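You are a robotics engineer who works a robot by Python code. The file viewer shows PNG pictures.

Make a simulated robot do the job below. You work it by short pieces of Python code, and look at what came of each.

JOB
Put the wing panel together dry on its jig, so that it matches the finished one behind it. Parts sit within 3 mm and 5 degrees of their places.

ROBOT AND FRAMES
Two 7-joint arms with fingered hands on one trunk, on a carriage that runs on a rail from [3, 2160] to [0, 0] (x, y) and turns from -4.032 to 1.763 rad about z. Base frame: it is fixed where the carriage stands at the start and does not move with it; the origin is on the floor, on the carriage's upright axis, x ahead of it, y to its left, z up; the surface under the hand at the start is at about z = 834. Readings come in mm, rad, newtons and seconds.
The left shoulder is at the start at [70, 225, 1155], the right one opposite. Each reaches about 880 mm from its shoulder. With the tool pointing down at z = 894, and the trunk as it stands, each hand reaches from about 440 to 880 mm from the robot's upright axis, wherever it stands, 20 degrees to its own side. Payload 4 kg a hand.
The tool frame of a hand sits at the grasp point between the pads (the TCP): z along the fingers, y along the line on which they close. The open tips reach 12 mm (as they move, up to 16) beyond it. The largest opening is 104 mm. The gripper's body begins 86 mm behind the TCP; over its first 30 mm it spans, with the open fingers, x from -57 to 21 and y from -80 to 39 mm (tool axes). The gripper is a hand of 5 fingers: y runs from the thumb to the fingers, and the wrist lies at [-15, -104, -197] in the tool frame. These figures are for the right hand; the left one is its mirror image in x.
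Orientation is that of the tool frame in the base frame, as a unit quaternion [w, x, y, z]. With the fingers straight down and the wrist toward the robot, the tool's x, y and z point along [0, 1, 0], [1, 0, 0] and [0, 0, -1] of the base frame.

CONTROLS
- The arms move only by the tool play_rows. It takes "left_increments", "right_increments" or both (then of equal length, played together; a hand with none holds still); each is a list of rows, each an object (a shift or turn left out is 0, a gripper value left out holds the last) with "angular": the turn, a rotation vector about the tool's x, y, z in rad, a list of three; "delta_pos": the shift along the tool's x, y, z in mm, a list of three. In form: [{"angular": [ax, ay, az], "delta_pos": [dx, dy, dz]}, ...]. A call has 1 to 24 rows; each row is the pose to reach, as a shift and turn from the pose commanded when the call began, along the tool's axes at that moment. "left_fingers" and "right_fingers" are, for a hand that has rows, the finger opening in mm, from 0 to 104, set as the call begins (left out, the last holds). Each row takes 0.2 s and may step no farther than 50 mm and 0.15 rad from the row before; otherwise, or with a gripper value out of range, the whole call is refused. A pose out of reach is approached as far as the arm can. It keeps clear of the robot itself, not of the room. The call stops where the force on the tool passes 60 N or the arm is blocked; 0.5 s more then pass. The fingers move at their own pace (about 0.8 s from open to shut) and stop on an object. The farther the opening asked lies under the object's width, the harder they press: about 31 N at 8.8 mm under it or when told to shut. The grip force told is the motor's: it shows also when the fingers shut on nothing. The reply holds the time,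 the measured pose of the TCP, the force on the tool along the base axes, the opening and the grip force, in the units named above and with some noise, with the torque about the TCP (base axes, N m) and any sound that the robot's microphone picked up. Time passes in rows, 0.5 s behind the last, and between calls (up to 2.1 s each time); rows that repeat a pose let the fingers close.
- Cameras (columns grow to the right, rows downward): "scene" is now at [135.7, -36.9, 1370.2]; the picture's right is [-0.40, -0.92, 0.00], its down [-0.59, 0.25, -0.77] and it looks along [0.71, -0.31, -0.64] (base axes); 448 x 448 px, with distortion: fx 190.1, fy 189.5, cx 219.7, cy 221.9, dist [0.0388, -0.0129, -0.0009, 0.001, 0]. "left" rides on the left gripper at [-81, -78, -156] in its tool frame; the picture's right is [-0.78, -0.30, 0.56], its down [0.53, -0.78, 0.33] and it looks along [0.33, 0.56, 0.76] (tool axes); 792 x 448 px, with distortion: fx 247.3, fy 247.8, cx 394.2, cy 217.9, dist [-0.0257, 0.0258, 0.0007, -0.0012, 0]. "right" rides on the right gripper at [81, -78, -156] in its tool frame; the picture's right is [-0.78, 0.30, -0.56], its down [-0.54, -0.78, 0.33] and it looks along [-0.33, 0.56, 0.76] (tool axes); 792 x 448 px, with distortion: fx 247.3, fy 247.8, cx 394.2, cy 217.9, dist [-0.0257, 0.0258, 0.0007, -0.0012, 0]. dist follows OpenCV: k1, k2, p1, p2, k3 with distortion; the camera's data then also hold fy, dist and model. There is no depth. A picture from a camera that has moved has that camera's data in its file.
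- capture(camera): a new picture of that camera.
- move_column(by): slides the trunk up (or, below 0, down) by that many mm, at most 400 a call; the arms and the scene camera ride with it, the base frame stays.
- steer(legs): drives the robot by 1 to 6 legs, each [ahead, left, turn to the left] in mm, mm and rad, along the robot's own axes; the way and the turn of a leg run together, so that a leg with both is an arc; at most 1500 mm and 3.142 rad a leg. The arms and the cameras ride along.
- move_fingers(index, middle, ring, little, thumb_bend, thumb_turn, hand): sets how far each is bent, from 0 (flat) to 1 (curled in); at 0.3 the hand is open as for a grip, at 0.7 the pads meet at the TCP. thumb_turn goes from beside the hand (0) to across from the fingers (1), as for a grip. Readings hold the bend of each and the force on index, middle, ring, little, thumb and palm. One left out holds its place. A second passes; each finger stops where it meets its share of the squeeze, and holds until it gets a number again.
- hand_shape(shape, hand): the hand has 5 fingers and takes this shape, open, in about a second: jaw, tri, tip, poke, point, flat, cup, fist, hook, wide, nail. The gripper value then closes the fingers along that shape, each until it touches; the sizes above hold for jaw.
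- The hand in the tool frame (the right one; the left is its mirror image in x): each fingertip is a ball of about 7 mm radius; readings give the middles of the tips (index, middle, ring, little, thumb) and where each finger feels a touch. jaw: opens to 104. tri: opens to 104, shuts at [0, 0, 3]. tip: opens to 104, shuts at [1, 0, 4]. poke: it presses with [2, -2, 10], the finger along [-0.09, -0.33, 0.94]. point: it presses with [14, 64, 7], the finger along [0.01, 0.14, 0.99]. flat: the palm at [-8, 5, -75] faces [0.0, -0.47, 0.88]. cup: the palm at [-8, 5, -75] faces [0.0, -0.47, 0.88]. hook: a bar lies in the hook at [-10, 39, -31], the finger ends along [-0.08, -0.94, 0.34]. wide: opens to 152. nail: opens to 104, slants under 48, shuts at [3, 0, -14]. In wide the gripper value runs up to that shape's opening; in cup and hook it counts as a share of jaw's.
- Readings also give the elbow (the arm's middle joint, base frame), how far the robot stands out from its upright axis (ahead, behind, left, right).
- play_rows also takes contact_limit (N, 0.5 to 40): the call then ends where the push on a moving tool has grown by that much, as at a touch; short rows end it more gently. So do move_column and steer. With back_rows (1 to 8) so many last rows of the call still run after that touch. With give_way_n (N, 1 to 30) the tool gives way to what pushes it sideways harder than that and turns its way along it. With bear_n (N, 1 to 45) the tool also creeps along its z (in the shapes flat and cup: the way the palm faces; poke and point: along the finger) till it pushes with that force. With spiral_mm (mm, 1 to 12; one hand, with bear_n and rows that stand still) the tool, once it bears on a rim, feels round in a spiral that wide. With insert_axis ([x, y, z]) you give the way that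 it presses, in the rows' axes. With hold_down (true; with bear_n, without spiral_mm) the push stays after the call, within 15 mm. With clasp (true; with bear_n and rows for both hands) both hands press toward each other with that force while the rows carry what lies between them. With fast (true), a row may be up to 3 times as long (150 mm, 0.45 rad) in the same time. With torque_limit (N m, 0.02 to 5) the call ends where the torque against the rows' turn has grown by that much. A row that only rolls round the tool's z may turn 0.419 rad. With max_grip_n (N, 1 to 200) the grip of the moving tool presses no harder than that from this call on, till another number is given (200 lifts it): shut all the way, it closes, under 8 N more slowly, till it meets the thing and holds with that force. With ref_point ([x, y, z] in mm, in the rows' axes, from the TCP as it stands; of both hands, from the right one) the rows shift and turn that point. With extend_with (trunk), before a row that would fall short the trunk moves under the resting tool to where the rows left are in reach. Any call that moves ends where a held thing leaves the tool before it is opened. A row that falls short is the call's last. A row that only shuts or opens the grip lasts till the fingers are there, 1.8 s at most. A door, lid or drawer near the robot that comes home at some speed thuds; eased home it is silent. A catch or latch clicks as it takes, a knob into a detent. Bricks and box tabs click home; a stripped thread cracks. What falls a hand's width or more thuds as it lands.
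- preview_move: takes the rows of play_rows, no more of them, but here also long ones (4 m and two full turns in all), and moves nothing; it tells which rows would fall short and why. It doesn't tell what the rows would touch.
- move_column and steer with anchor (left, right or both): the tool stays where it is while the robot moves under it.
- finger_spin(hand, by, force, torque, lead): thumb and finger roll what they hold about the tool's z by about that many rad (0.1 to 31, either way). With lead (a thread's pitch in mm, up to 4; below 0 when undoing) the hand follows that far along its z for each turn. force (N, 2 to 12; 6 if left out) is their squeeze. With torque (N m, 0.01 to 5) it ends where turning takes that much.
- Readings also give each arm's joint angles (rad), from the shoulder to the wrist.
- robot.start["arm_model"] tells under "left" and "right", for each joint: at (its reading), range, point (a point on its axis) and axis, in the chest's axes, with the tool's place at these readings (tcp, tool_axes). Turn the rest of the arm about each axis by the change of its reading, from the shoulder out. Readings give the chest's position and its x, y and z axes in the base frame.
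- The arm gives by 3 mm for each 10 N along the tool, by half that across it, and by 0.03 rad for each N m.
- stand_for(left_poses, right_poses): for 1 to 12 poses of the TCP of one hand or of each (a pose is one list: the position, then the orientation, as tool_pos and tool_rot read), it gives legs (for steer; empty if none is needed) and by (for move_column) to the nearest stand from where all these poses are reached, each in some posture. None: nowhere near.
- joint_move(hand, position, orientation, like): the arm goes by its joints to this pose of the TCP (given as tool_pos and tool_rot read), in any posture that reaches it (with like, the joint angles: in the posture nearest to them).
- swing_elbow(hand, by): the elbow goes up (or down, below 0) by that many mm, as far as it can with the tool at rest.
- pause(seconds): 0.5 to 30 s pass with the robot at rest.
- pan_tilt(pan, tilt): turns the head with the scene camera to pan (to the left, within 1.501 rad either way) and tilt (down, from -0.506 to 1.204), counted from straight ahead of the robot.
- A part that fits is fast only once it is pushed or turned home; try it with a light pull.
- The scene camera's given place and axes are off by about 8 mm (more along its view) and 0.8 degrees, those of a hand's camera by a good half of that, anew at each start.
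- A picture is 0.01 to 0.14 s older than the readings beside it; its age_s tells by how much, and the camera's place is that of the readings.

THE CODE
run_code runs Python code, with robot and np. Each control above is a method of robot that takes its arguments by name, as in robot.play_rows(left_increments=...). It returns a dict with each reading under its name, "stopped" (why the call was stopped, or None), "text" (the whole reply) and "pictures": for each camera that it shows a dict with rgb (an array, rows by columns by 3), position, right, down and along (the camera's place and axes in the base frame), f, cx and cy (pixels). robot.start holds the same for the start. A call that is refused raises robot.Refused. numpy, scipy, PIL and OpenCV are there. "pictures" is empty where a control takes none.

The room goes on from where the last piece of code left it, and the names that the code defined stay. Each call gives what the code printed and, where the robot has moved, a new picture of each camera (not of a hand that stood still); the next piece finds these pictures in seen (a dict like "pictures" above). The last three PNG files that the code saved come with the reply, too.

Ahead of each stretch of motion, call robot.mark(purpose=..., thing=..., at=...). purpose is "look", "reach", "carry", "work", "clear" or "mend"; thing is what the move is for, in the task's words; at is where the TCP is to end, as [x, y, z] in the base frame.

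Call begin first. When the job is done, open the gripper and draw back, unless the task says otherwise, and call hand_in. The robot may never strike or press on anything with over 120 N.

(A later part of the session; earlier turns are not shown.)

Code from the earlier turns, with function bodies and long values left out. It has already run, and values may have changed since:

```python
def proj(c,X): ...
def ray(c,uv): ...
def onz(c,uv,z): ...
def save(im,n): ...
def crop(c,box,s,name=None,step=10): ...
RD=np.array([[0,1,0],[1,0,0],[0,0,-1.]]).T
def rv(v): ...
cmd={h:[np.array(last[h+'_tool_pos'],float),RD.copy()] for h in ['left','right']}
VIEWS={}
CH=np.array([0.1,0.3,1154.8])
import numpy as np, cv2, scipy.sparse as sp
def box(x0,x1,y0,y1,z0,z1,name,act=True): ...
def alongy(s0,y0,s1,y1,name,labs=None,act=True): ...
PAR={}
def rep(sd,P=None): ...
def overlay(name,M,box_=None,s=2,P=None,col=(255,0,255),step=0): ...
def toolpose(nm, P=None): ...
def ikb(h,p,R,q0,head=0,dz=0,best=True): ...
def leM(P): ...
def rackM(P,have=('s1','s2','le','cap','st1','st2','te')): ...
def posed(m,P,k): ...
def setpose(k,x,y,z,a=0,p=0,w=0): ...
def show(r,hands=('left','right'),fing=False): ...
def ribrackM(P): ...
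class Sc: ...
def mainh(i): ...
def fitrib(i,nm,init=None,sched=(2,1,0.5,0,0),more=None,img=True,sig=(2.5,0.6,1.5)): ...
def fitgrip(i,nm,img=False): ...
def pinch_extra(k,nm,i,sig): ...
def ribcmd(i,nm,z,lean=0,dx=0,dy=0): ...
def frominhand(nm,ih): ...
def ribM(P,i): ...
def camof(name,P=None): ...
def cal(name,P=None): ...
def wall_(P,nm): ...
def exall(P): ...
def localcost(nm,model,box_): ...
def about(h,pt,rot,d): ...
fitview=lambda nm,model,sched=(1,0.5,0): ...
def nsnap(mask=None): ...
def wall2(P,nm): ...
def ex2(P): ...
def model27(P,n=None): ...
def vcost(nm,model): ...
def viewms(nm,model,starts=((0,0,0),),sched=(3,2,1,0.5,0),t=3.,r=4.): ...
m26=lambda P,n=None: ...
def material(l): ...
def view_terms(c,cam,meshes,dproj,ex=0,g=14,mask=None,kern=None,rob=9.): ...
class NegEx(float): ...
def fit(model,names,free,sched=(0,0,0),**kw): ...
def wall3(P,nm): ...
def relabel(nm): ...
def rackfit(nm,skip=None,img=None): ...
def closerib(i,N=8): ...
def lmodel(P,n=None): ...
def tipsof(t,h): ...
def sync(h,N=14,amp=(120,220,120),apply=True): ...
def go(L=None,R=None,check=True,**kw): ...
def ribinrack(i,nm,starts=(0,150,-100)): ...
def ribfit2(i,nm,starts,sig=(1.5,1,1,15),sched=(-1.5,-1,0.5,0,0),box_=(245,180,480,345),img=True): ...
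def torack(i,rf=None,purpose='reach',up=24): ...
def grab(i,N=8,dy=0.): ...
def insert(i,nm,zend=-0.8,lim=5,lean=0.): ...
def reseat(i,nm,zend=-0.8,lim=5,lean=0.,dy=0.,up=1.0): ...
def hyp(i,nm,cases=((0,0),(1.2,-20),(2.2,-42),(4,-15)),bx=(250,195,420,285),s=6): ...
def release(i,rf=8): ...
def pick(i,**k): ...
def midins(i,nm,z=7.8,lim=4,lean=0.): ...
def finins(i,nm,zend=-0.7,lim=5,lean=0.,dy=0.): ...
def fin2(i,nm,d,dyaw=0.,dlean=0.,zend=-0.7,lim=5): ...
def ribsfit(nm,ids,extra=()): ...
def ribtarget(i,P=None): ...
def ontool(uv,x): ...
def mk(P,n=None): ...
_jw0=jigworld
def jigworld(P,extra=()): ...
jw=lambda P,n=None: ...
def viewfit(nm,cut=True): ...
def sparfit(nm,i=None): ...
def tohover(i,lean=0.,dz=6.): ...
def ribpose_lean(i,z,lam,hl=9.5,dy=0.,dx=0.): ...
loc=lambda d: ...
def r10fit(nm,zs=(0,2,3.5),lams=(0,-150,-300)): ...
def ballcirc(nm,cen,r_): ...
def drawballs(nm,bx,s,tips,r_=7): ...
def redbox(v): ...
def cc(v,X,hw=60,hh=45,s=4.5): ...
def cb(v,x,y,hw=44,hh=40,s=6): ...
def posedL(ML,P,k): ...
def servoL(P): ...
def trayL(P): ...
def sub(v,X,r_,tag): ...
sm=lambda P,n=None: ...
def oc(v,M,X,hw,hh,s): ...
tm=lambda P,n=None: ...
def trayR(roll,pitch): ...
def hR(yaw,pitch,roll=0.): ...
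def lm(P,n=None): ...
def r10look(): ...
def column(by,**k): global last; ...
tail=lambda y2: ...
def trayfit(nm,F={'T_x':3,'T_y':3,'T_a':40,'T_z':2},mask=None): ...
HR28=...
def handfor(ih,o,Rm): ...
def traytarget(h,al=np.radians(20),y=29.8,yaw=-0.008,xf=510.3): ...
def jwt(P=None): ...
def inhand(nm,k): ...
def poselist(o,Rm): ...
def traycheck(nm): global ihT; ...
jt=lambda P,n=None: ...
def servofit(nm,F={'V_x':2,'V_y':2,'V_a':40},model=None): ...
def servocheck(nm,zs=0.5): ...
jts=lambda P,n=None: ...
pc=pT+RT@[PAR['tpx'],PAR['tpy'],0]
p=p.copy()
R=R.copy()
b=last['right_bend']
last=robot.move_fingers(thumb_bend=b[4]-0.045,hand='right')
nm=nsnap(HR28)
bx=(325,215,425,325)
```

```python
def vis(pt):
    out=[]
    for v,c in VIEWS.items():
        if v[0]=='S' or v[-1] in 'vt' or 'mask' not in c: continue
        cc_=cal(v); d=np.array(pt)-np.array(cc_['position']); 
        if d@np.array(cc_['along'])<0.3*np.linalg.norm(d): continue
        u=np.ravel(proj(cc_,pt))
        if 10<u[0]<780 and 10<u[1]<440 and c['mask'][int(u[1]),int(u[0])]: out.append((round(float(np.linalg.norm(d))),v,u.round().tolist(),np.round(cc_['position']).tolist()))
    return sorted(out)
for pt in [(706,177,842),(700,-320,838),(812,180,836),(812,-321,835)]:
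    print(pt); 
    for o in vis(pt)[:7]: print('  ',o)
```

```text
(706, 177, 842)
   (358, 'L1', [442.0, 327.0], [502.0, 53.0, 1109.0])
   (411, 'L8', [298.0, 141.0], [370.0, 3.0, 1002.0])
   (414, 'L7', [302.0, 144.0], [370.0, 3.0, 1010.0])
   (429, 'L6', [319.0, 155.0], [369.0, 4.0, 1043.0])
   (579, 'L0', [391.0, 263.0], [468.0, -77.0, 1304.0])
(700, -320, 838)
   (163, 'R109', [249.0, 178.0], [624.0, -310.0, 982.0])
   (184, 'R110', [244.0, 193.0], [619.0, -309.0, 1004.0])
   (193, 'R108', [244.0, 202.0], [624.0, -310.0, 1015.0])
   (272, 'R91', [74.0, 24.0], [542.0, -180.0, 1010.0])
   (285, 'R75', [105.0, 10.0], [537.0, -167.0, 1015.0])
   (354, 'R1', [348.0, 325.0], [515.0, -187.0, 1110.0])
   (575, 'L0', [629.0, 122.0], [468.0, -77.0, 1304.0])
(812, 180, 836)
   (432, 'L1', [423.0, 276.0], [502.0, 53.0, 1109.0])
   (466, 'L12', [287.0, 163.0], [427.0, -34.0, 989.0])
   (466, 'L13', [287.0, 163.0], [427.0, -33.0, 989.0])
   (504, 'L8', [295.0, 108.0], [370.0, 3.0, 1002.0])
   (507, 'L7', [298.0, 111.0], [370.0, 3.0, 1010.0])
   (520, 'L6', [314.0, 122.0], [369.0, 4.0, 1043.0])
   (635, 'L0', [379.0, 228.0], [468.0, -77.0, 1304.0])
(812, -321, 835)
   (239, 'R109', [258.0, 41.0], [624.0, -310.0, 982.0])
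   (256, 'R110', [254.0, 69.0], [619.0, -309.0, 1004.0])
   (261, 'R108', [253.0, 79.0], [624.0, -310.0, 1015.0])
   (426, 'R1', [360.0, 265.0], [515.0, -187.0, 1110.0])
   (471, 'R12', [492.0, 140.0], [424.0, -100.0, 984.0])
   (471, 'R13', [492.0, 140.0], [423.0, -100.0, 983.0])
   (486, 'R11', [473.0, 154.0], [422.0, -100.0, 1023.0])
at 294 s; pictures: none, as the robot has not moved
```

```python
PAR.update(Lwr=12.5,Lwt=12.5,Lfr=9.,Lft=5.5,Lbr=20.8,Lbt=12.4,LL=248.7,Ewr=25.7,Ewt=25.7,Efr=9.4,Eft=6.0,Ebr=1.,Ebt=1.,EL=251.)
def leL(P):
    sec=lambda w,f,b:[(12.5-w,0),(12.5-w,f),(12.5,b),(12.5,0)]
    return alongy(sec(P['Lwt'],P['Lft'],P['Lbt']),-P['LL'],sec(P['Lwr'],P['Lfr'],P['Lbr']),P['LL'],'le')
def teL_(P):
    sec=lambda w,f,b:[(0,0),(0,f),(w,b),(w,0)]
    return alongy(sec(P['Ewt'],P['Eft'],P['Ebt']),-P['EL'],sec(P['Ewr'],P['Efr'],P['Ebr']),P['EL'],'te')
def stL(P,w,h,tag,L=None):
    L=L or P['sL']; return box(-w/2,w/2,-L,L,0,h,tag)
PAR.update(CL=248.7,N1L=248.7,N2L=248.7)
setpose('TE',801.5,-70.2,832.5,-1.3,0,0); setpose('C',728.2,-70.7,832.5,-1.3,0,0); setpose('N1',752.6,-70.7,832.5,-1.3,0,0); setpose('N2',776.7,-70.7,832.5,-1.3,0,0)
HAVE=[]
def strips(P): return posed(teL_(P),P,'TE')+posed(stL(P,P['capw'],P['caph'],'cap',P['CL']),P,'C')+posed(stL(P,P['stw'],P['sth'],'st1',P['N1L']),P,'N1')+posed(stL(P,P['stw'],P['sth'],'st2',P['N2L']),P,'N2')
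def jigworld(P,extra=()): return _jw0(P,extra)+ribrackM(P)+strips(P)
rk=lambda P,n=None: rackM(P,[])+posed(leL(P),P,'LE')+strips(P)
vs=['R108','R109','R110','R91','R75','R105','R104','R102']
F={'Lwr':2,'Lwt':2,'Lfr':3,'Lft':3,'Lbr':2,'Lbt':2,'Ewr':3,'Ewt':3,'Efr':2,'Eft':2,'Ebr':2,'Ebt':2,'LE_x':1,'LE_y':1,'LE_a':3,'TE_x':1,'TE_y':1,'TE_a':3,'C_x':1,'C_y':1,'C_a':3,'N1_x':1,'N1_y':1,'N1_a':3,'N2_x':1,'N2_y':1,'N2_a':3,'capw':1,'caph':1,'stw':1,'sth':1}
sd=fit(rk,vs,F,sched=(-2,-1,0.5,0,0),neff=200,verbose=False,g=20); rep(sd)
save(overlay('R109',rk(PAR),(0,0,290,210),4),'a.png'); save(overlay('R105',rk(PAR),(400,0,660,240),4),'b.png')
```

```text
Lwr 9.80(0.60), Lwt 12.11(0.13), Lfr 7.02(0.36), Lft 9.34(0.09), Lbr 19.86(0.37), Lbt 13.28(0.19), Ewr 25.20(1.98), Ewt 22.82(0.68), Efr 8.88(0.23), Eft 6.26(0.08), Ebr 0.53(1.11), Ebt 2.75(0.54), LE_x 696.51(0.21), LE_y -71.07(0.07), LE_a -14.81(1.07), TE_x 801.54(0.16), TE_y -68.91(0.11), TE_a -2.33(0.86), C_x 727.68(0.13), C_y -70.43(0.12), C_a 0.50(0.56), N1_x 754.55(0.11), N1_y -70.65(0.29), N1_a -1.68(0.43), N2_x 779.21(0.13), N2_y -70.64(0.27), N2_a -3.29(0.47), capw 7.45(0.09), caph 5.76(0.09), stw 3.78(0.07), sth 2.45(0.08)
at 294 s; pictures: a.png, b.png
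```

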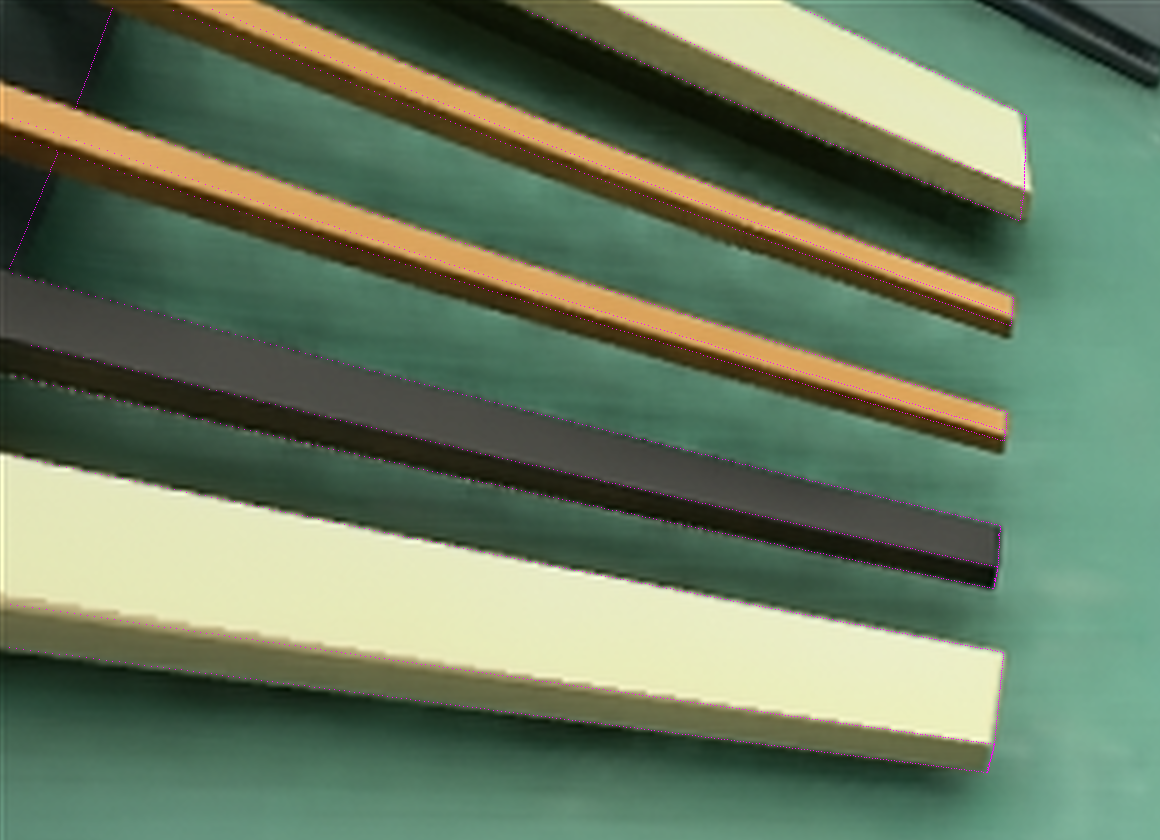

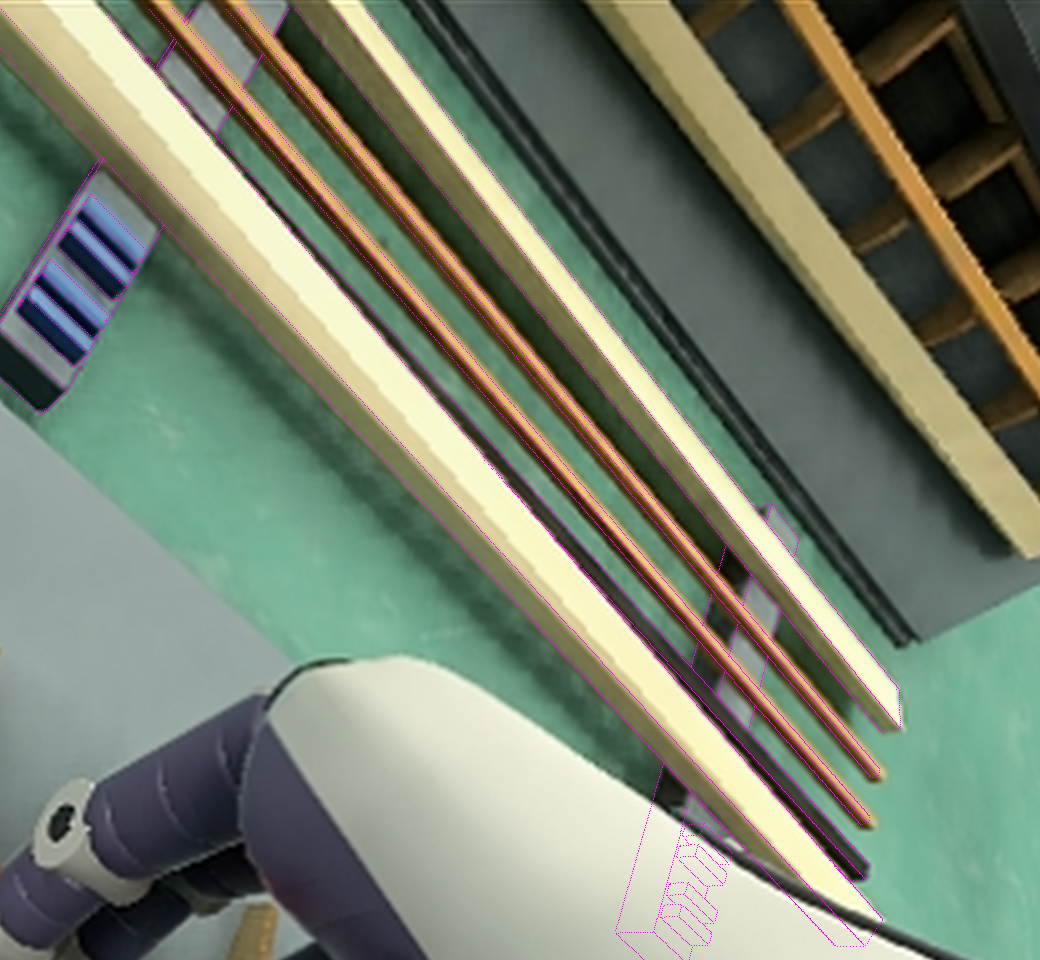

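```python
PAR.update(stw=5.0,sth=4.06,capw=7.8,caph=5.3)
setpose('TE',801.5,-70.2,832.5,-1.3,0,0); setpose('C',728.2,-70.7,832.5,-1.3,0,0); setpose('N1',752.6,-70.7,832.5,-1.3,0,0); setpose('N2',776.7,-70.7,832.5,-1.3,0,0); setpose('LE',696.7,-71.5,832.6,-12.9,0,0)
def leL(P): return leM(P).tf(None,[-P['lex0'],0,0])
PAR.update(Ewr=25.7,Ewt=25.7,Efr=9.4,Eft=6.1,Ebr=1.5,Ebt=1.5)
save(np.vstack([VIEWS['R12']['rgb'],VIEWS['L12']['rgb']]).astype(np.uint8),'a.png'); save(np.vstack([VIEWS['R4']['rgb'],VIEWS['L4']['rgb']]).astype(np.uint8),'b.png')
save(crop(VIEWS['R116'],(660,180,792,310),7),'c.png')
```

```text
at 294 s; pictures: a.png, b.png, c.png
```

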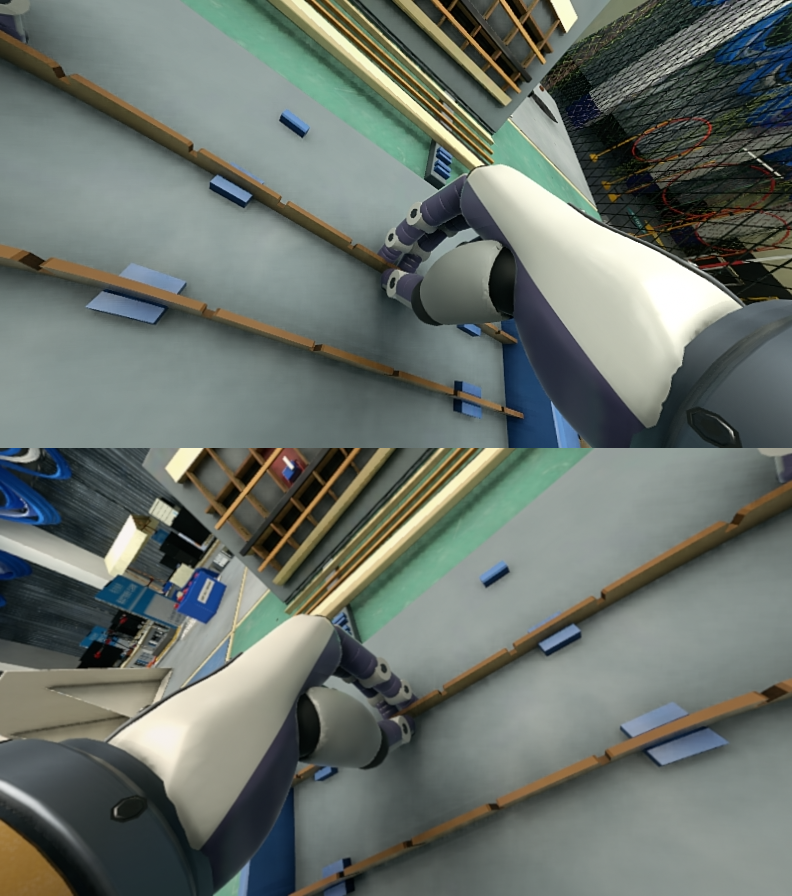

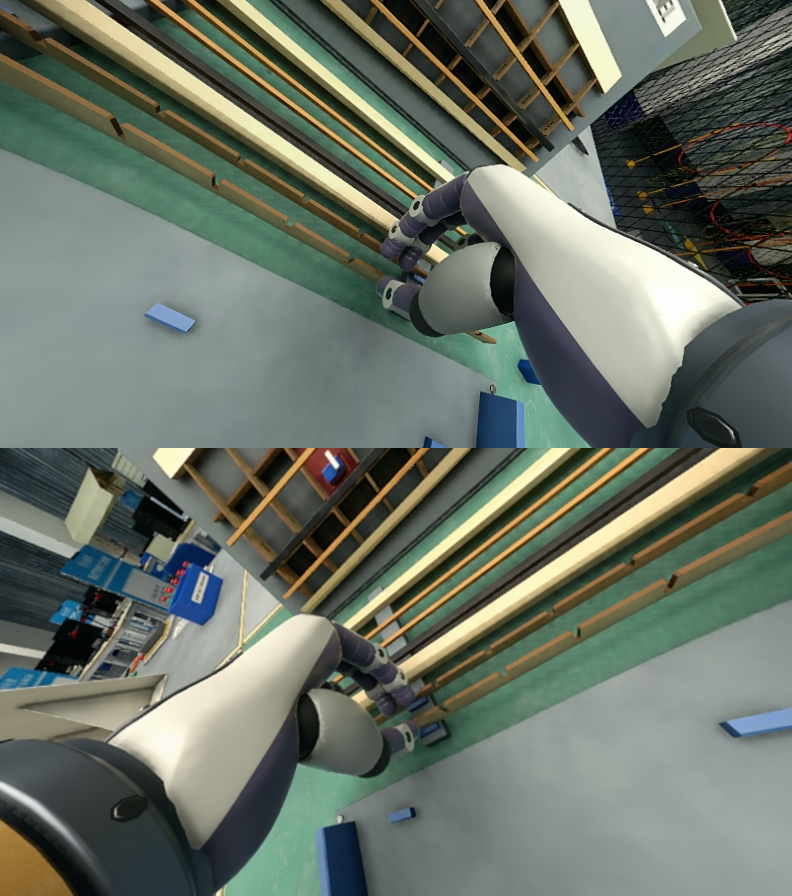

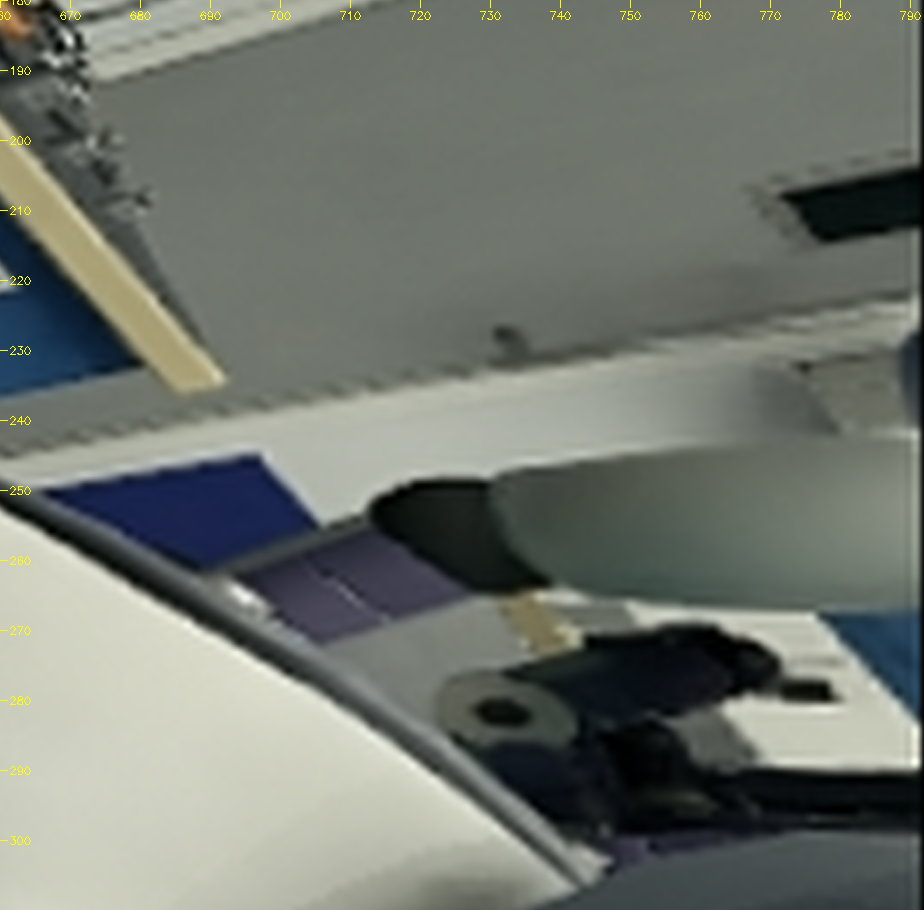

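```python
def toolpt(v,uv,xt):
    c=cal(v); tp,tR=toolpose(v); o=tR.T@(np.array(c['position'])-tp); d=tR.T@np.ravel(ray(c,uv)); return o+d*(xt-o[0])/d[0]
for xt in (7,9,11,13):
    print(xt,'thumb IP',toolpt('R110',(389.8,290.6),xt).round(1),'index DIP',toolpt('R110',(403.1,233.8),xt).round(1))
print(VIEWS['R110']['rd']['right_fingertips'])
save(crop(VIEWS['R12'],(365,180,485,335),7),'a.png')
print(VIEWS['R12']['rd']['right_fingertips'])
# sample stand
S=VIEWS['S107']
for uv in [(188,209),(306,209),(188,148),(307,148)]: print(uv,np.round(onz(cal('S107'),uv,819.2),0))
print([k for k in PAR if k.startswith('Q')][:30])
```

```text
Traceback (most recent call last):
  File "code206", line 4, in <module>
    print(xt,'thumb IP',toolpt('R110',(389.8,290.6),xt).round(1),'index DIP',toolpt('R110',(403.1,233.8),xt).round(1))
                        ~~~~~~^^^^^^^^^^^^^^^^^^^^^^^^^
  File "code206", line 2, in toolpt
    c=cal(v); tp,tR=toolpose(v); o=tR.T@(np.array(c['position'])-tp); d=tR.T@np.ravel(ray(c,uv)); return o+d*(xt-o[0])/d[0]
                                                                             ~~~~~~~~^^^^^^^^^^^
ValueError: setting an array element with a sequence. The requested array has an inhomogeneous shape after 1 dimensions. The detected shape was (2,) + inhomogeneous part.
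at 294 s; pictures: none, as the robot has not moved
```

```python
def toolpt(v,uv,xt):
    c=cal(v); tp,tR=toolpose(v); o,d=ray(c,uv); o=tR.T@(np.ravel(o)-tp); d=tR.T@np.ravel(d); return o+d*(xt-o[0])/d[0]
for xt in (7,9,11,13):
    print(xt,'thumb IP',toolpt('R110',(389.8,290.6),xt).round(1),'index DIP',toolpt('R110',(403.1,233.8),xt).round(1))
print(VIEWS['R110']['rd']['right_fingertips'])
save(crop(VIEWS['R12'],(365,180,485,335),7),'a.png')
print(VIEWS['R12']['rd']['right_fingertips'])
for uv in [(188,209),(306,209)]: print(uv,np.round(onz(cal('S107'),uv,819.2),0))
```

```text
7 thumb IP [  7.  -21.6 -13.4] index DIP [ 7.  22.8 -6.3]
9 thumb IP [  9.  -23.  -17.1] index DIP [  9.   20.2 -10.1]
11 thumb IP [ 11.  -24.4 -20.7] index DIP [ 11.   17.5 -14. ]
13 thumb IP [ 13.  -25.8 -24.4] index DIP [ 13.   14.9 -17.9]
[[0.9, 12.8, 3.4], [-8.2, -3.9, -57.2], [-24.8, -5.5, -63.8], [-36.0, -6.5, -70.5], [-0.8, -10.5, 2.5]]
[[9.2, 5.8, 3.8], [-8.8, 5.8, 3.9], [-24.7, -3.7, -66.1], [-37.0, -5.6, -71.2], [-0.1, -7.1, 2.6]]
(188, 209) [858. 197. 819.]
(306, 209) [ 874. -353.  819.]
at 294 s; pictures: a.png
```

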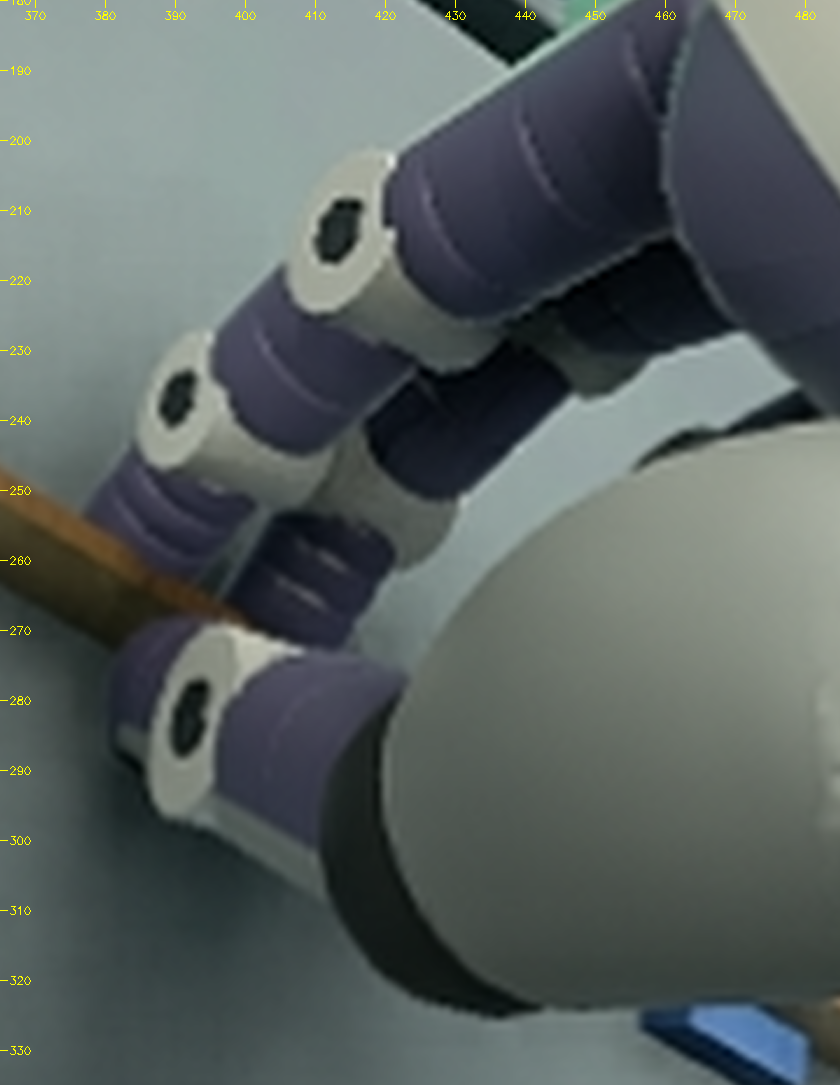

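```python
print(CH, robot.start['chest position'])
for v in ('L4','L8','L12'): print(v,VIEWS[v]['rd']['left_joint angles'],VIEWS[v]['rd']['right_joint angles'],VIEWS[v]['rd']['chest position'],VIEWS[v]['rd']['left_tool_pos'],VIEWS[v]['rd']['right_tool_pos'])
qL=np.array(VIEWS['L8']['rd']['left_joint angles']); qR=np.array(VIEWS['L8']['rd']['right_joint angles'])
cases={'LEpick':(703,703,39,-181,846,5),'LEplace':(384,393,39,-181,846,5),'TEpick':(814,814,39,-181,840,0),'TEplace':(570,550,39,-181,846,0),'st2pick':(777,777,119,-261,838,0),'st2pl':(488,475,119,-261,858,0),'st1pick':(753,753,119,-181,838,0),'st1pl':(409,416,119,-181,855,0),'cappick':(728,728,119,-181,838,0),'cappl':(441,441,119,-181,860,0)}
for k_,(xl,xr,yl,yr,z,pit) in cases.items():
    s=''
    for dz in (-120,-80,-40,0,40,80):
        a=ikb('left',(xl,yl,z),hR(0,pit),qL,0,dz); b=ikb('right',(xr,yr,z),hR(0,pit),qR,0,dz)
        s+=' | %4d L %.0f %.2f(%d) R %.0f %.2f(%d)'%(dz,a[1],a[2],a[3],b[1],b[2],b[3])
    print('%-8s'%k_,s)
```

```text
[   0.1    0.3 1154.8] [0.1, 0.3, 1154.8]
L4 [1.484, 0.476, -1.684, 1.552, -2.267, 1.159, -1.876] [1.208, 0.686, -1.297, 1.632, -2.367, 1.234, -2.164] [-0.6, 0.7, 1156.5] [649.5, 77.7, 878.7] [646.5, -170.8, 877.5]
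L8 [1.4, 0.635, -1.785, 2.272, -2.527, 1.515, -1.4] [1.016, 0.969, -1.384, 2.349, -2.613, 1.45, -1.761] [0.2, 0.3, 1156.9] [441.2, 79.9, 855.7] [441.9, -170.7, 850.8]
L12 [1.401, 0.506, -1.78, 2.026, -2.58, 1.393, -1.489] [1.026, 0.937, -1.372, 2.21, -2.683, 1.381, -1.77] [-0.3, -0.6, 1157.3] [512.8, 40.2, 846.1] [501.1, -181.3, 849.8]
LEpick    | -120 L 0 0.72(2) R 0 0.77(5) |  -80 L 0 0.69(5) R 0 0.70(5) |  -40 L 0 0.63(5) R 0 0.63(5) |    0 L 0 0.57(5) R 0 0.57(5) |   40 L 0 0.52(5) R 0 0.51(5) |   80 L 0 0.48(5) R 0 0.45(5)
LEplace   | -120 L 0 0.05(4) R 28 0.00(4) |  -80 L 0 0.06(4) R 27 0.00(4) |  -40 L 0 0.09(4) R 20 0.00(4) |    0 L 0 0.14(4) R 5 0.00(4) |   40 L 0 0.20(4) R 7 0.00(5) |   80 L 0 0.16(5) R 17 0.00(5)
TEpick    | -120 L 1 0.14(4) R 0 0.32(7) |  -80 L 1 0.11(4) R 0 0.34(7) |  -40 L 4 0.10(4) R 0 0.33(7) |    0 L 9 0.09(4) R 0 0.29(7) |   40 L 15 0.09(4) R 0 0.16(7) |   80 L 24 0.09(4) R 7 0.06(7)
TEplace   | -120 L 0 0.67(4) R 0 0.46(4) |  -80 L 0 0.67(4) R 0 0.47(4) |  -40 L 0 0.61(5) R 0 0.49(4) |    0 L 0 0.53(5) R 0 0.45(5) |   40 L 0 0.45(5) R 0 0.35(5) |   80 L 0 0.39(5) R 0 0.27(5)
st2pick   | -120 L 0 0.62(7) R 0 0.38(7) |  -80 L 0 0.65(7) R 0 0.40(7) |  -40 L 0 0.66(7) R 0 0.41(7) |    0 L 0 0.65(2) R 0 0.42(7) |   40 L 0 0.61(2) R 0 0.40(7) |   80 L 0 0.55(2) R 0 0.34(7)
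st2pl     | -120 L 0 0.28(4) R 0 0.21(4) |  -80 L 0 0.28(4) R 0 0.21(4) |  -40 L 0 0.30(4) R 0 0.23(4) |    0 L 0 0.33(4) R 0 0.26(4) |   40 L 0 0.31(5) R 0 0.29(5) |   80 L 0 0.22(5) R 0 0.18(5)
st1pick   | -120 L 0 0.72(7) R 0 0.63(7) |  -80 L 0 0.75(7) R 0 0.66(7) |  -40 L 0 0.75(2) R 0 0.69(7) |    0 L 0 0.73(2) R 0 0.71(7) |   40 L 0 0.70(2) R 0 0.72(7) |   80 L 0 0.65(2) R 0 0.71(7)
st1pl     | -120 L 0 0.03(4) R 0 0.00(4) |  -80 L 0 0.03(4) R 0 0.00(4) |  -40 L 0 0.05(4) R 0 0.03(4) |    0 L 0 0.10(4) R 0 0.07(4) |   40 L 0 0.15(4) R 0 0.13(4) |   80 L 0 0.10(5) R 0 0.03(5)
cappick   | -120 L 0 0.81(7) R 0 0.72(7) |  -80 L 0 0.83(2) R 0 0.75(7) |  -40 L 0 0.77(5) R 0 0.78(7) |    0 L 0 0.73(5) R 0 0.76(5) |   40 L 0 0.69(5) R 0 0.72(5) |   80 L 0 0.65(5) R 0 0.68(5)
cappl     | -120 L 0 0.13(4) R 0 0.09(4) |  -80 L 0 0.13(4) R 0 0.08(4) |  -40 L 0 0.15(4) R 0 0.10(4) |    0 L 0 0.18(4) R 0 0.14(4) |   40 L 0 0.24(4) R 0 0.19(4) |   80 L 0 0.16(5) R 0 0.09(5)
at 294 s; pictures: none, as the robot has not moved
```

```python
save(crop(VIEWS['R1'],(230,60,480,300),4),'a.png'); save(crop(VIEWS['R4'],(480,0,720,190),4),'b.png'); save(crop(VIEWS['R108'],(130,0,330,110),5),'c.png')
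```

```text
at 294 s; pictures: a.png, b.png, c.png
```

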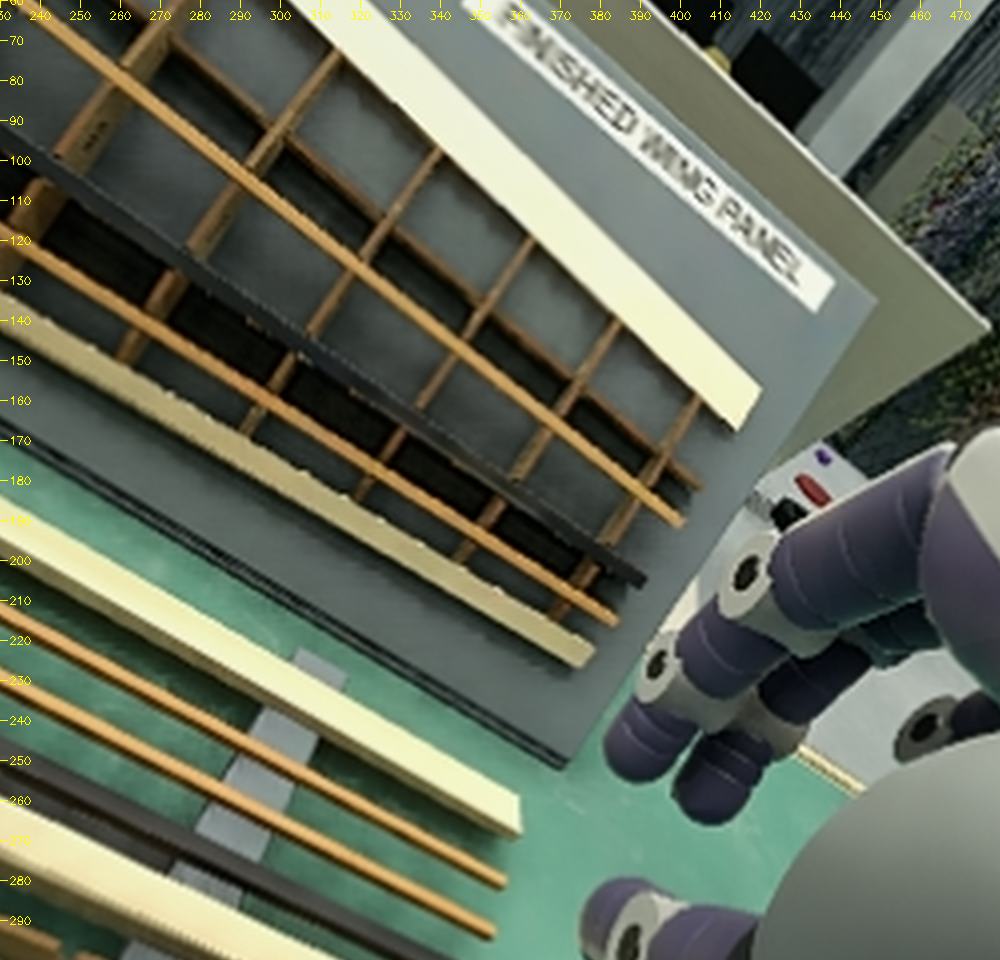

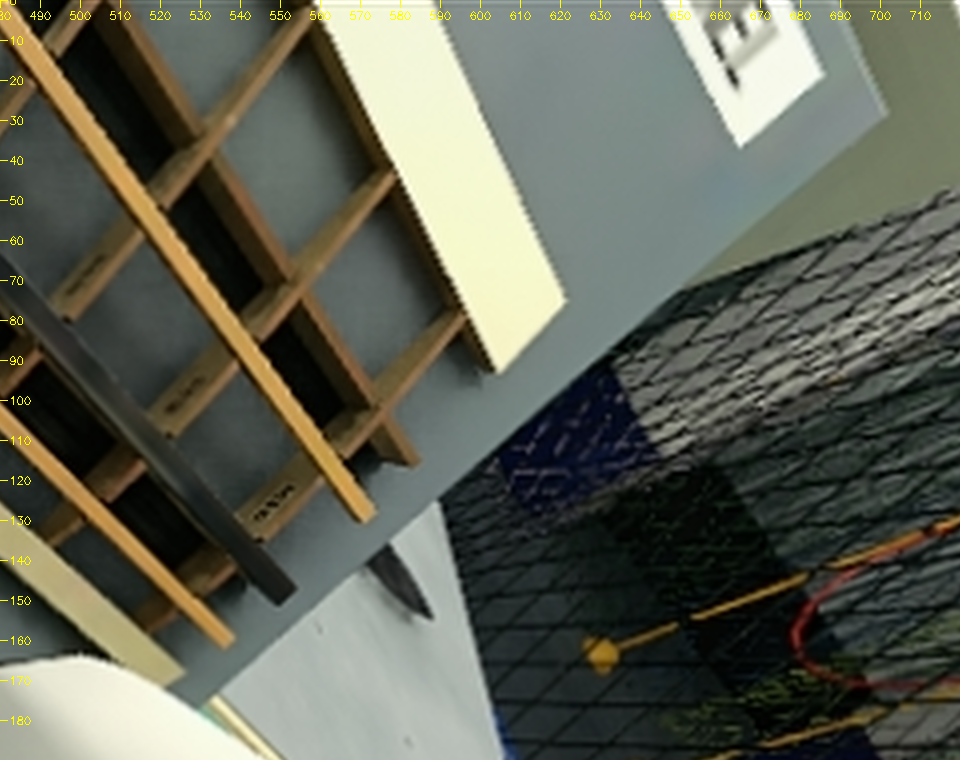

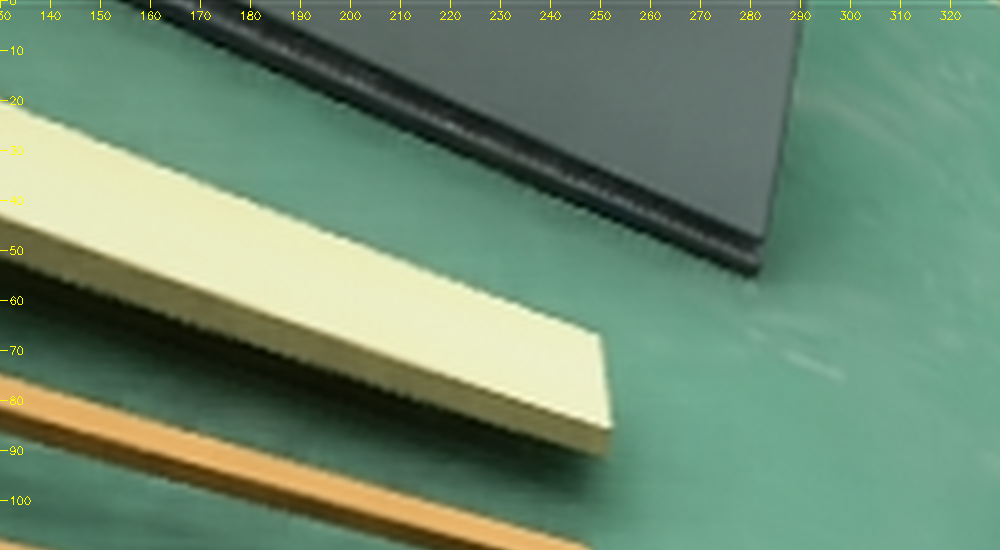

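```python
def tri2(*obs):
    A=np.zeros((3,3));b=np.zeros(3)
    for v,uv in obs:
        o,d=ray(cal(v),uv); d=np.ravel(d); M_=np.eye(3)-np.outer(d,d); A+=M_; b+=M_@np.ravel(o)
    return np.linalg.solve(A,b).round(1)
print('bot',tri2(('R1',(371.5,250.5)),('R108',(283,48))),'top',tri2(('R1',(449,135)),('R4',(702,28.5))))
print('TE rear',tri2(('R1',(420.5,157.5)),('R4',(621.5,75))),'TE front',tri2(('R1',(414.5,167.5)),('R4',(604.5,93.5))))
print('LE',tri2(('R1',(378.5,222.5)),('R4',(526.5,167.5))),'st1',tri2(('R1',(384.5,215)),('R4',(537.5,160.5))),'cap',tri2(('R1',(391,205.5)),('R4',(552,149.5))),'st2',tri2(('R1',(400.5,191)),('R4',(571.5,129.5))))
def reach(h,p,R,dz,head=0):
    best=None
    for q0 in ([qL] if h=='left' else [qR,qL]):
        a=ikb(h,p,R,q0,head,dz)
        if best is None or (a[1]-10*a[2])<(best[1]-10*best[2]): best=a
    return best
for nme,xl,xr,yl,yr,z in (('LE',384,393,39,-181,846),('LE',384,393,90,-181,846),('st1',409,416,119,-181,855)):
  for pit in (5,0,-5):
    s=''
    for dz in (0,20,40,60,80,120):
        a=reach('left',(xl,yl,z),hR(0,pit),dz); b=reach('right',(xr,yr,z),hR(0,pit),dz)
        s+=' | %4d L %.0f %.2f(%d) R %.0f %.2f(%d)'%(dz,a[1],a[2],a[3],b[1],b[2],b[3])
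    print(nme,yl,pit,s)
```

```text
bot [ 878.7 -346.3  821.7] top [1001.6 -343.  1060. ]
TE rear [ 969.  -320.7  999.9] TE front [ 952.9 -320.7  981.6]
LE [ 884.8 -318.9  880.1] st1 [ 889.9 -319.8  896.2] cap [ 895.1 -318.3  916.8] st2 [ 916.5 -319.9  941.6]
LE 39 5  |    0 L 0 0.14(4) R 5 0.00(4) |   20 L 0 0.17(4) R 2 0.00(5) |   40 L 0 0.20(4) R 7 0.00(5) |   60 L 0 0.20(5) R 12 0.00(5) |   80 L 0 0.16(5) R 17 0.00(5) |  120 L 0 0.09(5) R 25 0.00(5)
LE 39 0  |    0 L 0 0.17(4) R 0 0.01(4) |   20 L 0 0.19(4) R 0 0.05(4) |   40 L 0 0.23(4) R 0 0.07(5) |   60 L 0 0.26(4) R 0 0.01(5) |   80 L 0 0.22(5) R 4 0.00(5) |  120 L 0 0.15(5) R 13 0.00(5)
LE 39 -5  |    0 L 0 0.20(4) R 0 0.05(4) |   20 L 0 0.22(4) R 0 0.08(4) |   40 L 0 0.25(4) R 0 0.11(4) |   60 L 0 0.29(4) R 0 0.15(4) |   80 L 0 0.30(5) R 0 0.10(5) |  120 L 0 0.22(5) R 0 0.01(5)
LE 90 5  |    0 L 0 0.05(4) R 5 0.00(4) |   20 L 0 0.08(4) R 2 0.00(5) |   40 L 0 0.12(4) R 7 0.00(5) |   60 L 0 0.07(5) R 12 0.00(5) |   80 L 0 0.04(5) R 17 0.00(5) |  120 L 0 0.00(5) R 25 0.00(5)
LE 90 0  |    0 L 0 0.08(4) R 0 0.01(4) |   20 L 0 0.11(4) R 0 0.05(4) |   40 L 0 0.14(4) R 0 0.07(5) |   60 L 0 0.16(5) R 0 0.01(5) |   80 L 0 0.11(5) R 4 0.00(5) |  120 L 0 0.04(5) R 13 0.00(5)
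LE 90 -5  |    0 L 0 0.11(4) R 0 0.05(4) |   20 L 0 0.14(4) R 0 0.08(4) |   40 L 0 0.17(4) R 0 0.11(4) |   60 L 0 0.21(4) R 0 0.15(4) |   80 L 0 0.21(5) R 0 0.10(5) |  120 L 0 0.13(5) R 0 0.01(5)
st1 119 5  |    0 L 0 0.06(4) R 0 0.03(4) |   20 L 0 0.09(4) R 0 0.05(5) |   40 L 0 0.09(5) R 1 0.00(5) |   60 L 0 0.04(5) R 6 0.00(5) |   80 L 0 0.00(5) R 11 0.00(5) |  120 L 3 0.00(5) R 20 0.00(3)
st1 119 0  |    0 L 0 0.10(4) R 0 0.07(4) |   20 L 0 0.12(4) R 0 0.10(4) |   40 L 0 0.15(4) R 0 0.13(4) |   60 L 0 0.15(5) R 0 0.08(5) |   80 L 0 0.10(5) R 0 0.03(5) |  120 L 0 0.02(5) R 6 0.00(5)
st1 119 -5  |    0 L 0 0.14(4) R 0 0.11(4) |   20 L 0 0.16(4) R 0 0.14(4) |   40 L 0 0.19(4) R 0 0.17(4) |   60 L 0 0.22(4) R 0 0.20(4) |   80 L 0 0.22(5) R 0 0.18(5) |  120 L 0 0.13(5) R 0 0.08(5)
at 294 s; pictures: none, as the robot has not moved
```

```python
cases={'LEpick':(703,703,39,-181,846,4),'LEplace':(384,393,39,-181,846,3),'TEpick':(814,814,39,-181,840,8),'TEplace':(570,550,39,-181,846,8),'st2pick':(780,780,119,-181,838,0),'st2pl':(488,478,119,-181,858,0),'st1pl':(409,416,119,-181,855,0),'st1pl2':(409,418,119,-261,855,0)}
for head in (-4,-8,-12):
  print('head',head)
  for k_,(xl,xr,yl,yr,z,pit) in cases.items():
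    s=''
    for dz in (-40,-10,20,50):
        a=reach('left',(xl,yl,z),hR(0,pit),dz,head); b=reach('right',(xr,yr,z),hR(0,pit),dz,head)
        s+=' | %4d L %.0f %.2f(%d) R %.0f %.2f(%d)'%(dz,a[1],a[2],a[3],b[1],b[2],b[3])
    print('%-8s'%k_,s)
for xt in (17,19,21): print('PIP',toolpt('R12',(413.3,212.7),xt).round(1),'DIP',toolpt('R12',(390.3,236.5),xt).round(1))
```

```text
head -4
LEpick    |  -40 L 0 0.63(5) R 0 0.69(5) |  -10 L 0 0.59(5) R 0 0.64(5) |   20 L 0 0.55(5) R 0 0.60(5) |   50 L 0 0.51(5) R 0 0.56(5)
LEplace   |  -40 L 0 0.05(4) R 3 0.00(4) |  -10 L 0 0.09(4) R 0 0.03(4) |   20 L 0 0.13(4) R 0 0.07(4) |   50 L 0 0.19(4) R 1 0.00(5)
TEpick    |  -40 L 0 0.57(2) R 0 0.51(7) |  -10 L 0 0.54(2) R 0 0.50(7) |   20 L 0 0.51(2) R 0 0.46(7) |   50 L 0 0.46(2) R 0 0.34(4)
TEplace   |  -40 L 0 0.42(5) R 0 0.34(5) |  -10 L 0 0.35(5) R 0 0.27(5) |   20 L 0 0.30(5) R 0 0.19(5) |   50 L 0 0.24(5) R 0 0.12(5)
st2pick   |  -40 L 0 0.72(7) R 0 0.48(7) |  -10 L 0 0.73(7) R 0 0.47(7) |   20 L 0 0.74(7) R 0 0.46(7) |   50 L 0 0.73(2) R 0 0.42(7)
st2pl     |  -40 L 0 0.24(4) R 0 0.28(4) |  -10 L 0 0.27(4) R 0 0.31(4) |   20 L 0 0.30(4) R 0 0.34(4) |   50 L 0 0.26(5) R 0 0.26(5)
st1pl     |  -40 L 0 0.00(4) R 0 0.08(4) |  -10 L 0 0.03(4) R 0 0.11(4) |   20 L 0 0.07(4) R 0 0.15(4) |   50 L 0 0.12(4) R 0 0.14(5)
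st1pl2    |  -40 L 0 0.00(4) R 0 0.09(4) |  -10 L 0 0.03(4) R 0 0.12(4) |   20 L 0 0.07(4) R 0 0.16(4) |   50 L 0 0.12(4) R 0 0.17(5)
head -8
LEpick    |  -40 L 0 0.61(5) R 0 0.72(5) |  -10 L 0 0.56(5) R 0 0.68(5) |   20 L 0 0.52(5) R 0 0.64(5) |   50 L 0 0.48(5) R 0 0.60(5)
LEplace   |  -40 L 0 0.01(4) R 0 0.04(4) |  -10 L 0 0.04(4) R 0 0.08(4) |   20 L 0 0.09(4) R 0 0.11(5) |   50 L 0 0.14(4) R 0 0.02(5)
TEpick    |  -40 L 0 0.70(5) R 0 0.33(7) |  -10 L 0 0.68(5) R 0 0.26(7) |   20 L 0 0.66(2) R 2 0.11(4) |   50 L 0 0.62(2) R 9 0.09(4)
TEplace   |  -40 L 0 0.40(5) R 0 0.36(5) |  -10 L 0 0.33(5) R 0 0.29(5) |   20 L 0 0.27(5) R 0 0.22(5) |   50 L 0 0.22(5) R 0 0.15(5)
st2pick   |  -40 L 0 0.78(7) R 0 0.36(7) |  -10 L 0 0.80(7) R 0 0.34(7) |   20 L 0 0.78(5) R 0 0.28(7) |   50 L 0 0.76(5) R 0 0.14(7)
st2pl     |  -40 L 0 0.19(4) R 0 0.34(4) |  -10 L 0 0.21(4) R 0 0.36(4) |   20 L 0 0.25(4) R 0 0.37(5) |   50 L 0 0.23(5) R 0 0.29(5)
st1pl     |  -40 L 12 0.00(4) R 0 0.13(4) |  -10 L 5 0.00(4) R 0 0.16(4) |   20 L 0 0.03(4) R 0 0.20(4) |   50 L 0 0.08(4) R 0 0.18(5)
st1pl2    |  -40 L 12 0.00(4) R 0 0.14(4) |  -10 L 5 0.00(4) R 0 0.17(4) |   20 L 0 0.03(4) R 0 0.21(4) |   50 L 0 0.08(4) R 0 0.20(5)
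head -12
LEpick    |  -40 L 0 0.58(5) R 0 0.69(2) |  -10 L 0 0.54(5) R 0 0.68(2) |   20 L 0 0.49(5) R 0 0.66(2) |   50 L 0 0.45(5) R 0 0.64(2)
LEplace   |  -40 L 10 0.00(4) R 0 0.09(4) |  -10 L 1 0.00(4) R 0 0.13(4) |   20 L 0 0.04(4) R 0 0.14(5) |   50 L 0 0.10(4) R 0 0.05(5)
TEpick    |  -40 L 0 0.67(5) R 6 0.08(7) |  -10 L 0 0.64(5) R 10 0.09(7) |   20 L 0 0.61(5) R 15 0.09(4) |   50 L 0 0.59(5) R 22 0.09(4)
TEplace   |  -40 L 0 0.38(5) R 0 0.39(5) |  -10 L 0 0.31(5) R 0 0.31(5) |   20 L 0 0.25(5) R 0 0.24(5) |   50 L 0 0.19(5) R 0 0.18(5)
st2pick   |  -40 L 0 0.80(5) R 0 0.14(7) |  -10 L 0 0.76(5) R 2 0.06(7) |   20 L 0 0.74(5) R 6 0.06(7) |   50 L 0 0.72(5) R 12 0.07(7)
st2pl     |  -40 L 0 0.14(4) R 0 0.40(4) |  -10 L 0 0.16(4) R 0 0.42(4) |   20 L 0 0.20(4) R 0 0.39(5) |   50 L 0 0.21(5) R 0 0.32(5)
st1pl     |  -40 L 24 0.00(4) R 0 0.19(4) |  -10 L 17 0.00(4) R 0 0.21(4) |   20 L 6 0.00(4) R 0 0.25(4) |   50 L 0 0.03(4) R 0 0.21(5)
st1pl2    |  -40 L 24 0.00(4) R 0 0.19(4) |  -10 L 17 0.00(4) R 0 0.22(4) |   20 L 6 0.00(4) R 0 0.26(4) |   50 L 0 0.03(4) R 0 0.23(5)
PIP [ 17.   24.8 -29.7] DIP [17.  13.3 -9. ]
PIP [ 19.   21.6 -33.4] DIP [ 19.   10.5 -13.4]
PIP [ 21.   18.5 -37.2] DIP [ 21.    7.8 -17.8]
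at 294 s; pictures: none, as the robot has not moved
```

```python
robot.mark(purpose='clear',thing='servo',at=[461,34,993])
r=column(105)
robot.mark(purpose='reach',thing='leading edge',at=[703,-181,845])
hd=last['robot x, y, heading'][2]; dturn=np.radians(-4.5)-hd
last=robot.steer(legs=[[0,0,float(dturn)]]); print(last['stopped'],last['robot x, y, heading'],last['chest position'])
for h in ('left','right'):
    cmd[h][0]=rv([0,0,dturn])@cmd[h][0]; cmd[h][1]=rv([0,0,dturn])@cmd[h][1]; sync(h)
show(last,['left','right'])
print(reach('right',(620,-181,950),RD,30,-4.5))
```

```text
None [0.6, -0.1, 1182.4] [-677.0, 263.0]
sync left 14 dp [ 0.02 -0.12 -0.07] drot [-1.7 -0.5 -0.2] rms [0.46 0.51 0.39]
sync right 14 dp [ 0.25  0.   -0.23] drot [ 2.5 -0.1 -1.3] rms [0.48 0.48 0.45]
t 295.7 stopped: None
  left [ 279.9  463.1 1031.9] err [ 0.2  0.5 -0.5] F [-0.1, -0.1, 0.1] T [0.01, 0.0, -0.02] gap 9.4 grip 0.1
  right [461.   35.6 993.4] err [-0.4 -0.2 -0.3] F [-0.4, -0.5, 0.5] T [-0.01, 0.01, -0.01] gap 16.7 grip 0.0
None [1.7, -2.8, -0.078] [0.3, 0.4, 1182.5]
sync left 14 dp [-0.1   0.56  0.05] drot [ 0.6 -0.2  0.7] rms [0.42 0.53 0.34]
sync right 14 dp [-0.27  0.47 -0.35] drot [-2.9  5.8  5. ] rms [0.41 0.44 0.44]
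t 297.7 stopped: None
  left [ 472.9  261.5 1032. ] err [-0.3 -0.4 -0.5] F [-0.1, 0.3, -0.1] T [-0.03, 0.04, 0.01] gap 9.4 grip 0.0
  right [ 416.6 -197.8  993.1] err [-0.8  1.  -0.2] F [-0.3, -1.0, -0.5] T [-0.02, 0.01, 0.01] gap 16.7 grip 0.1
(array([ 1.616,  0.659, -1.742,  1.699, -2.141,  1.093, -1.996]), np.float64(0.0009055743980578748), np.float64(0.7209042732168167), 5, array([ 317.112, -443.455, 1193.93 ]))
at 298 s; pictures: scene, right, left
```

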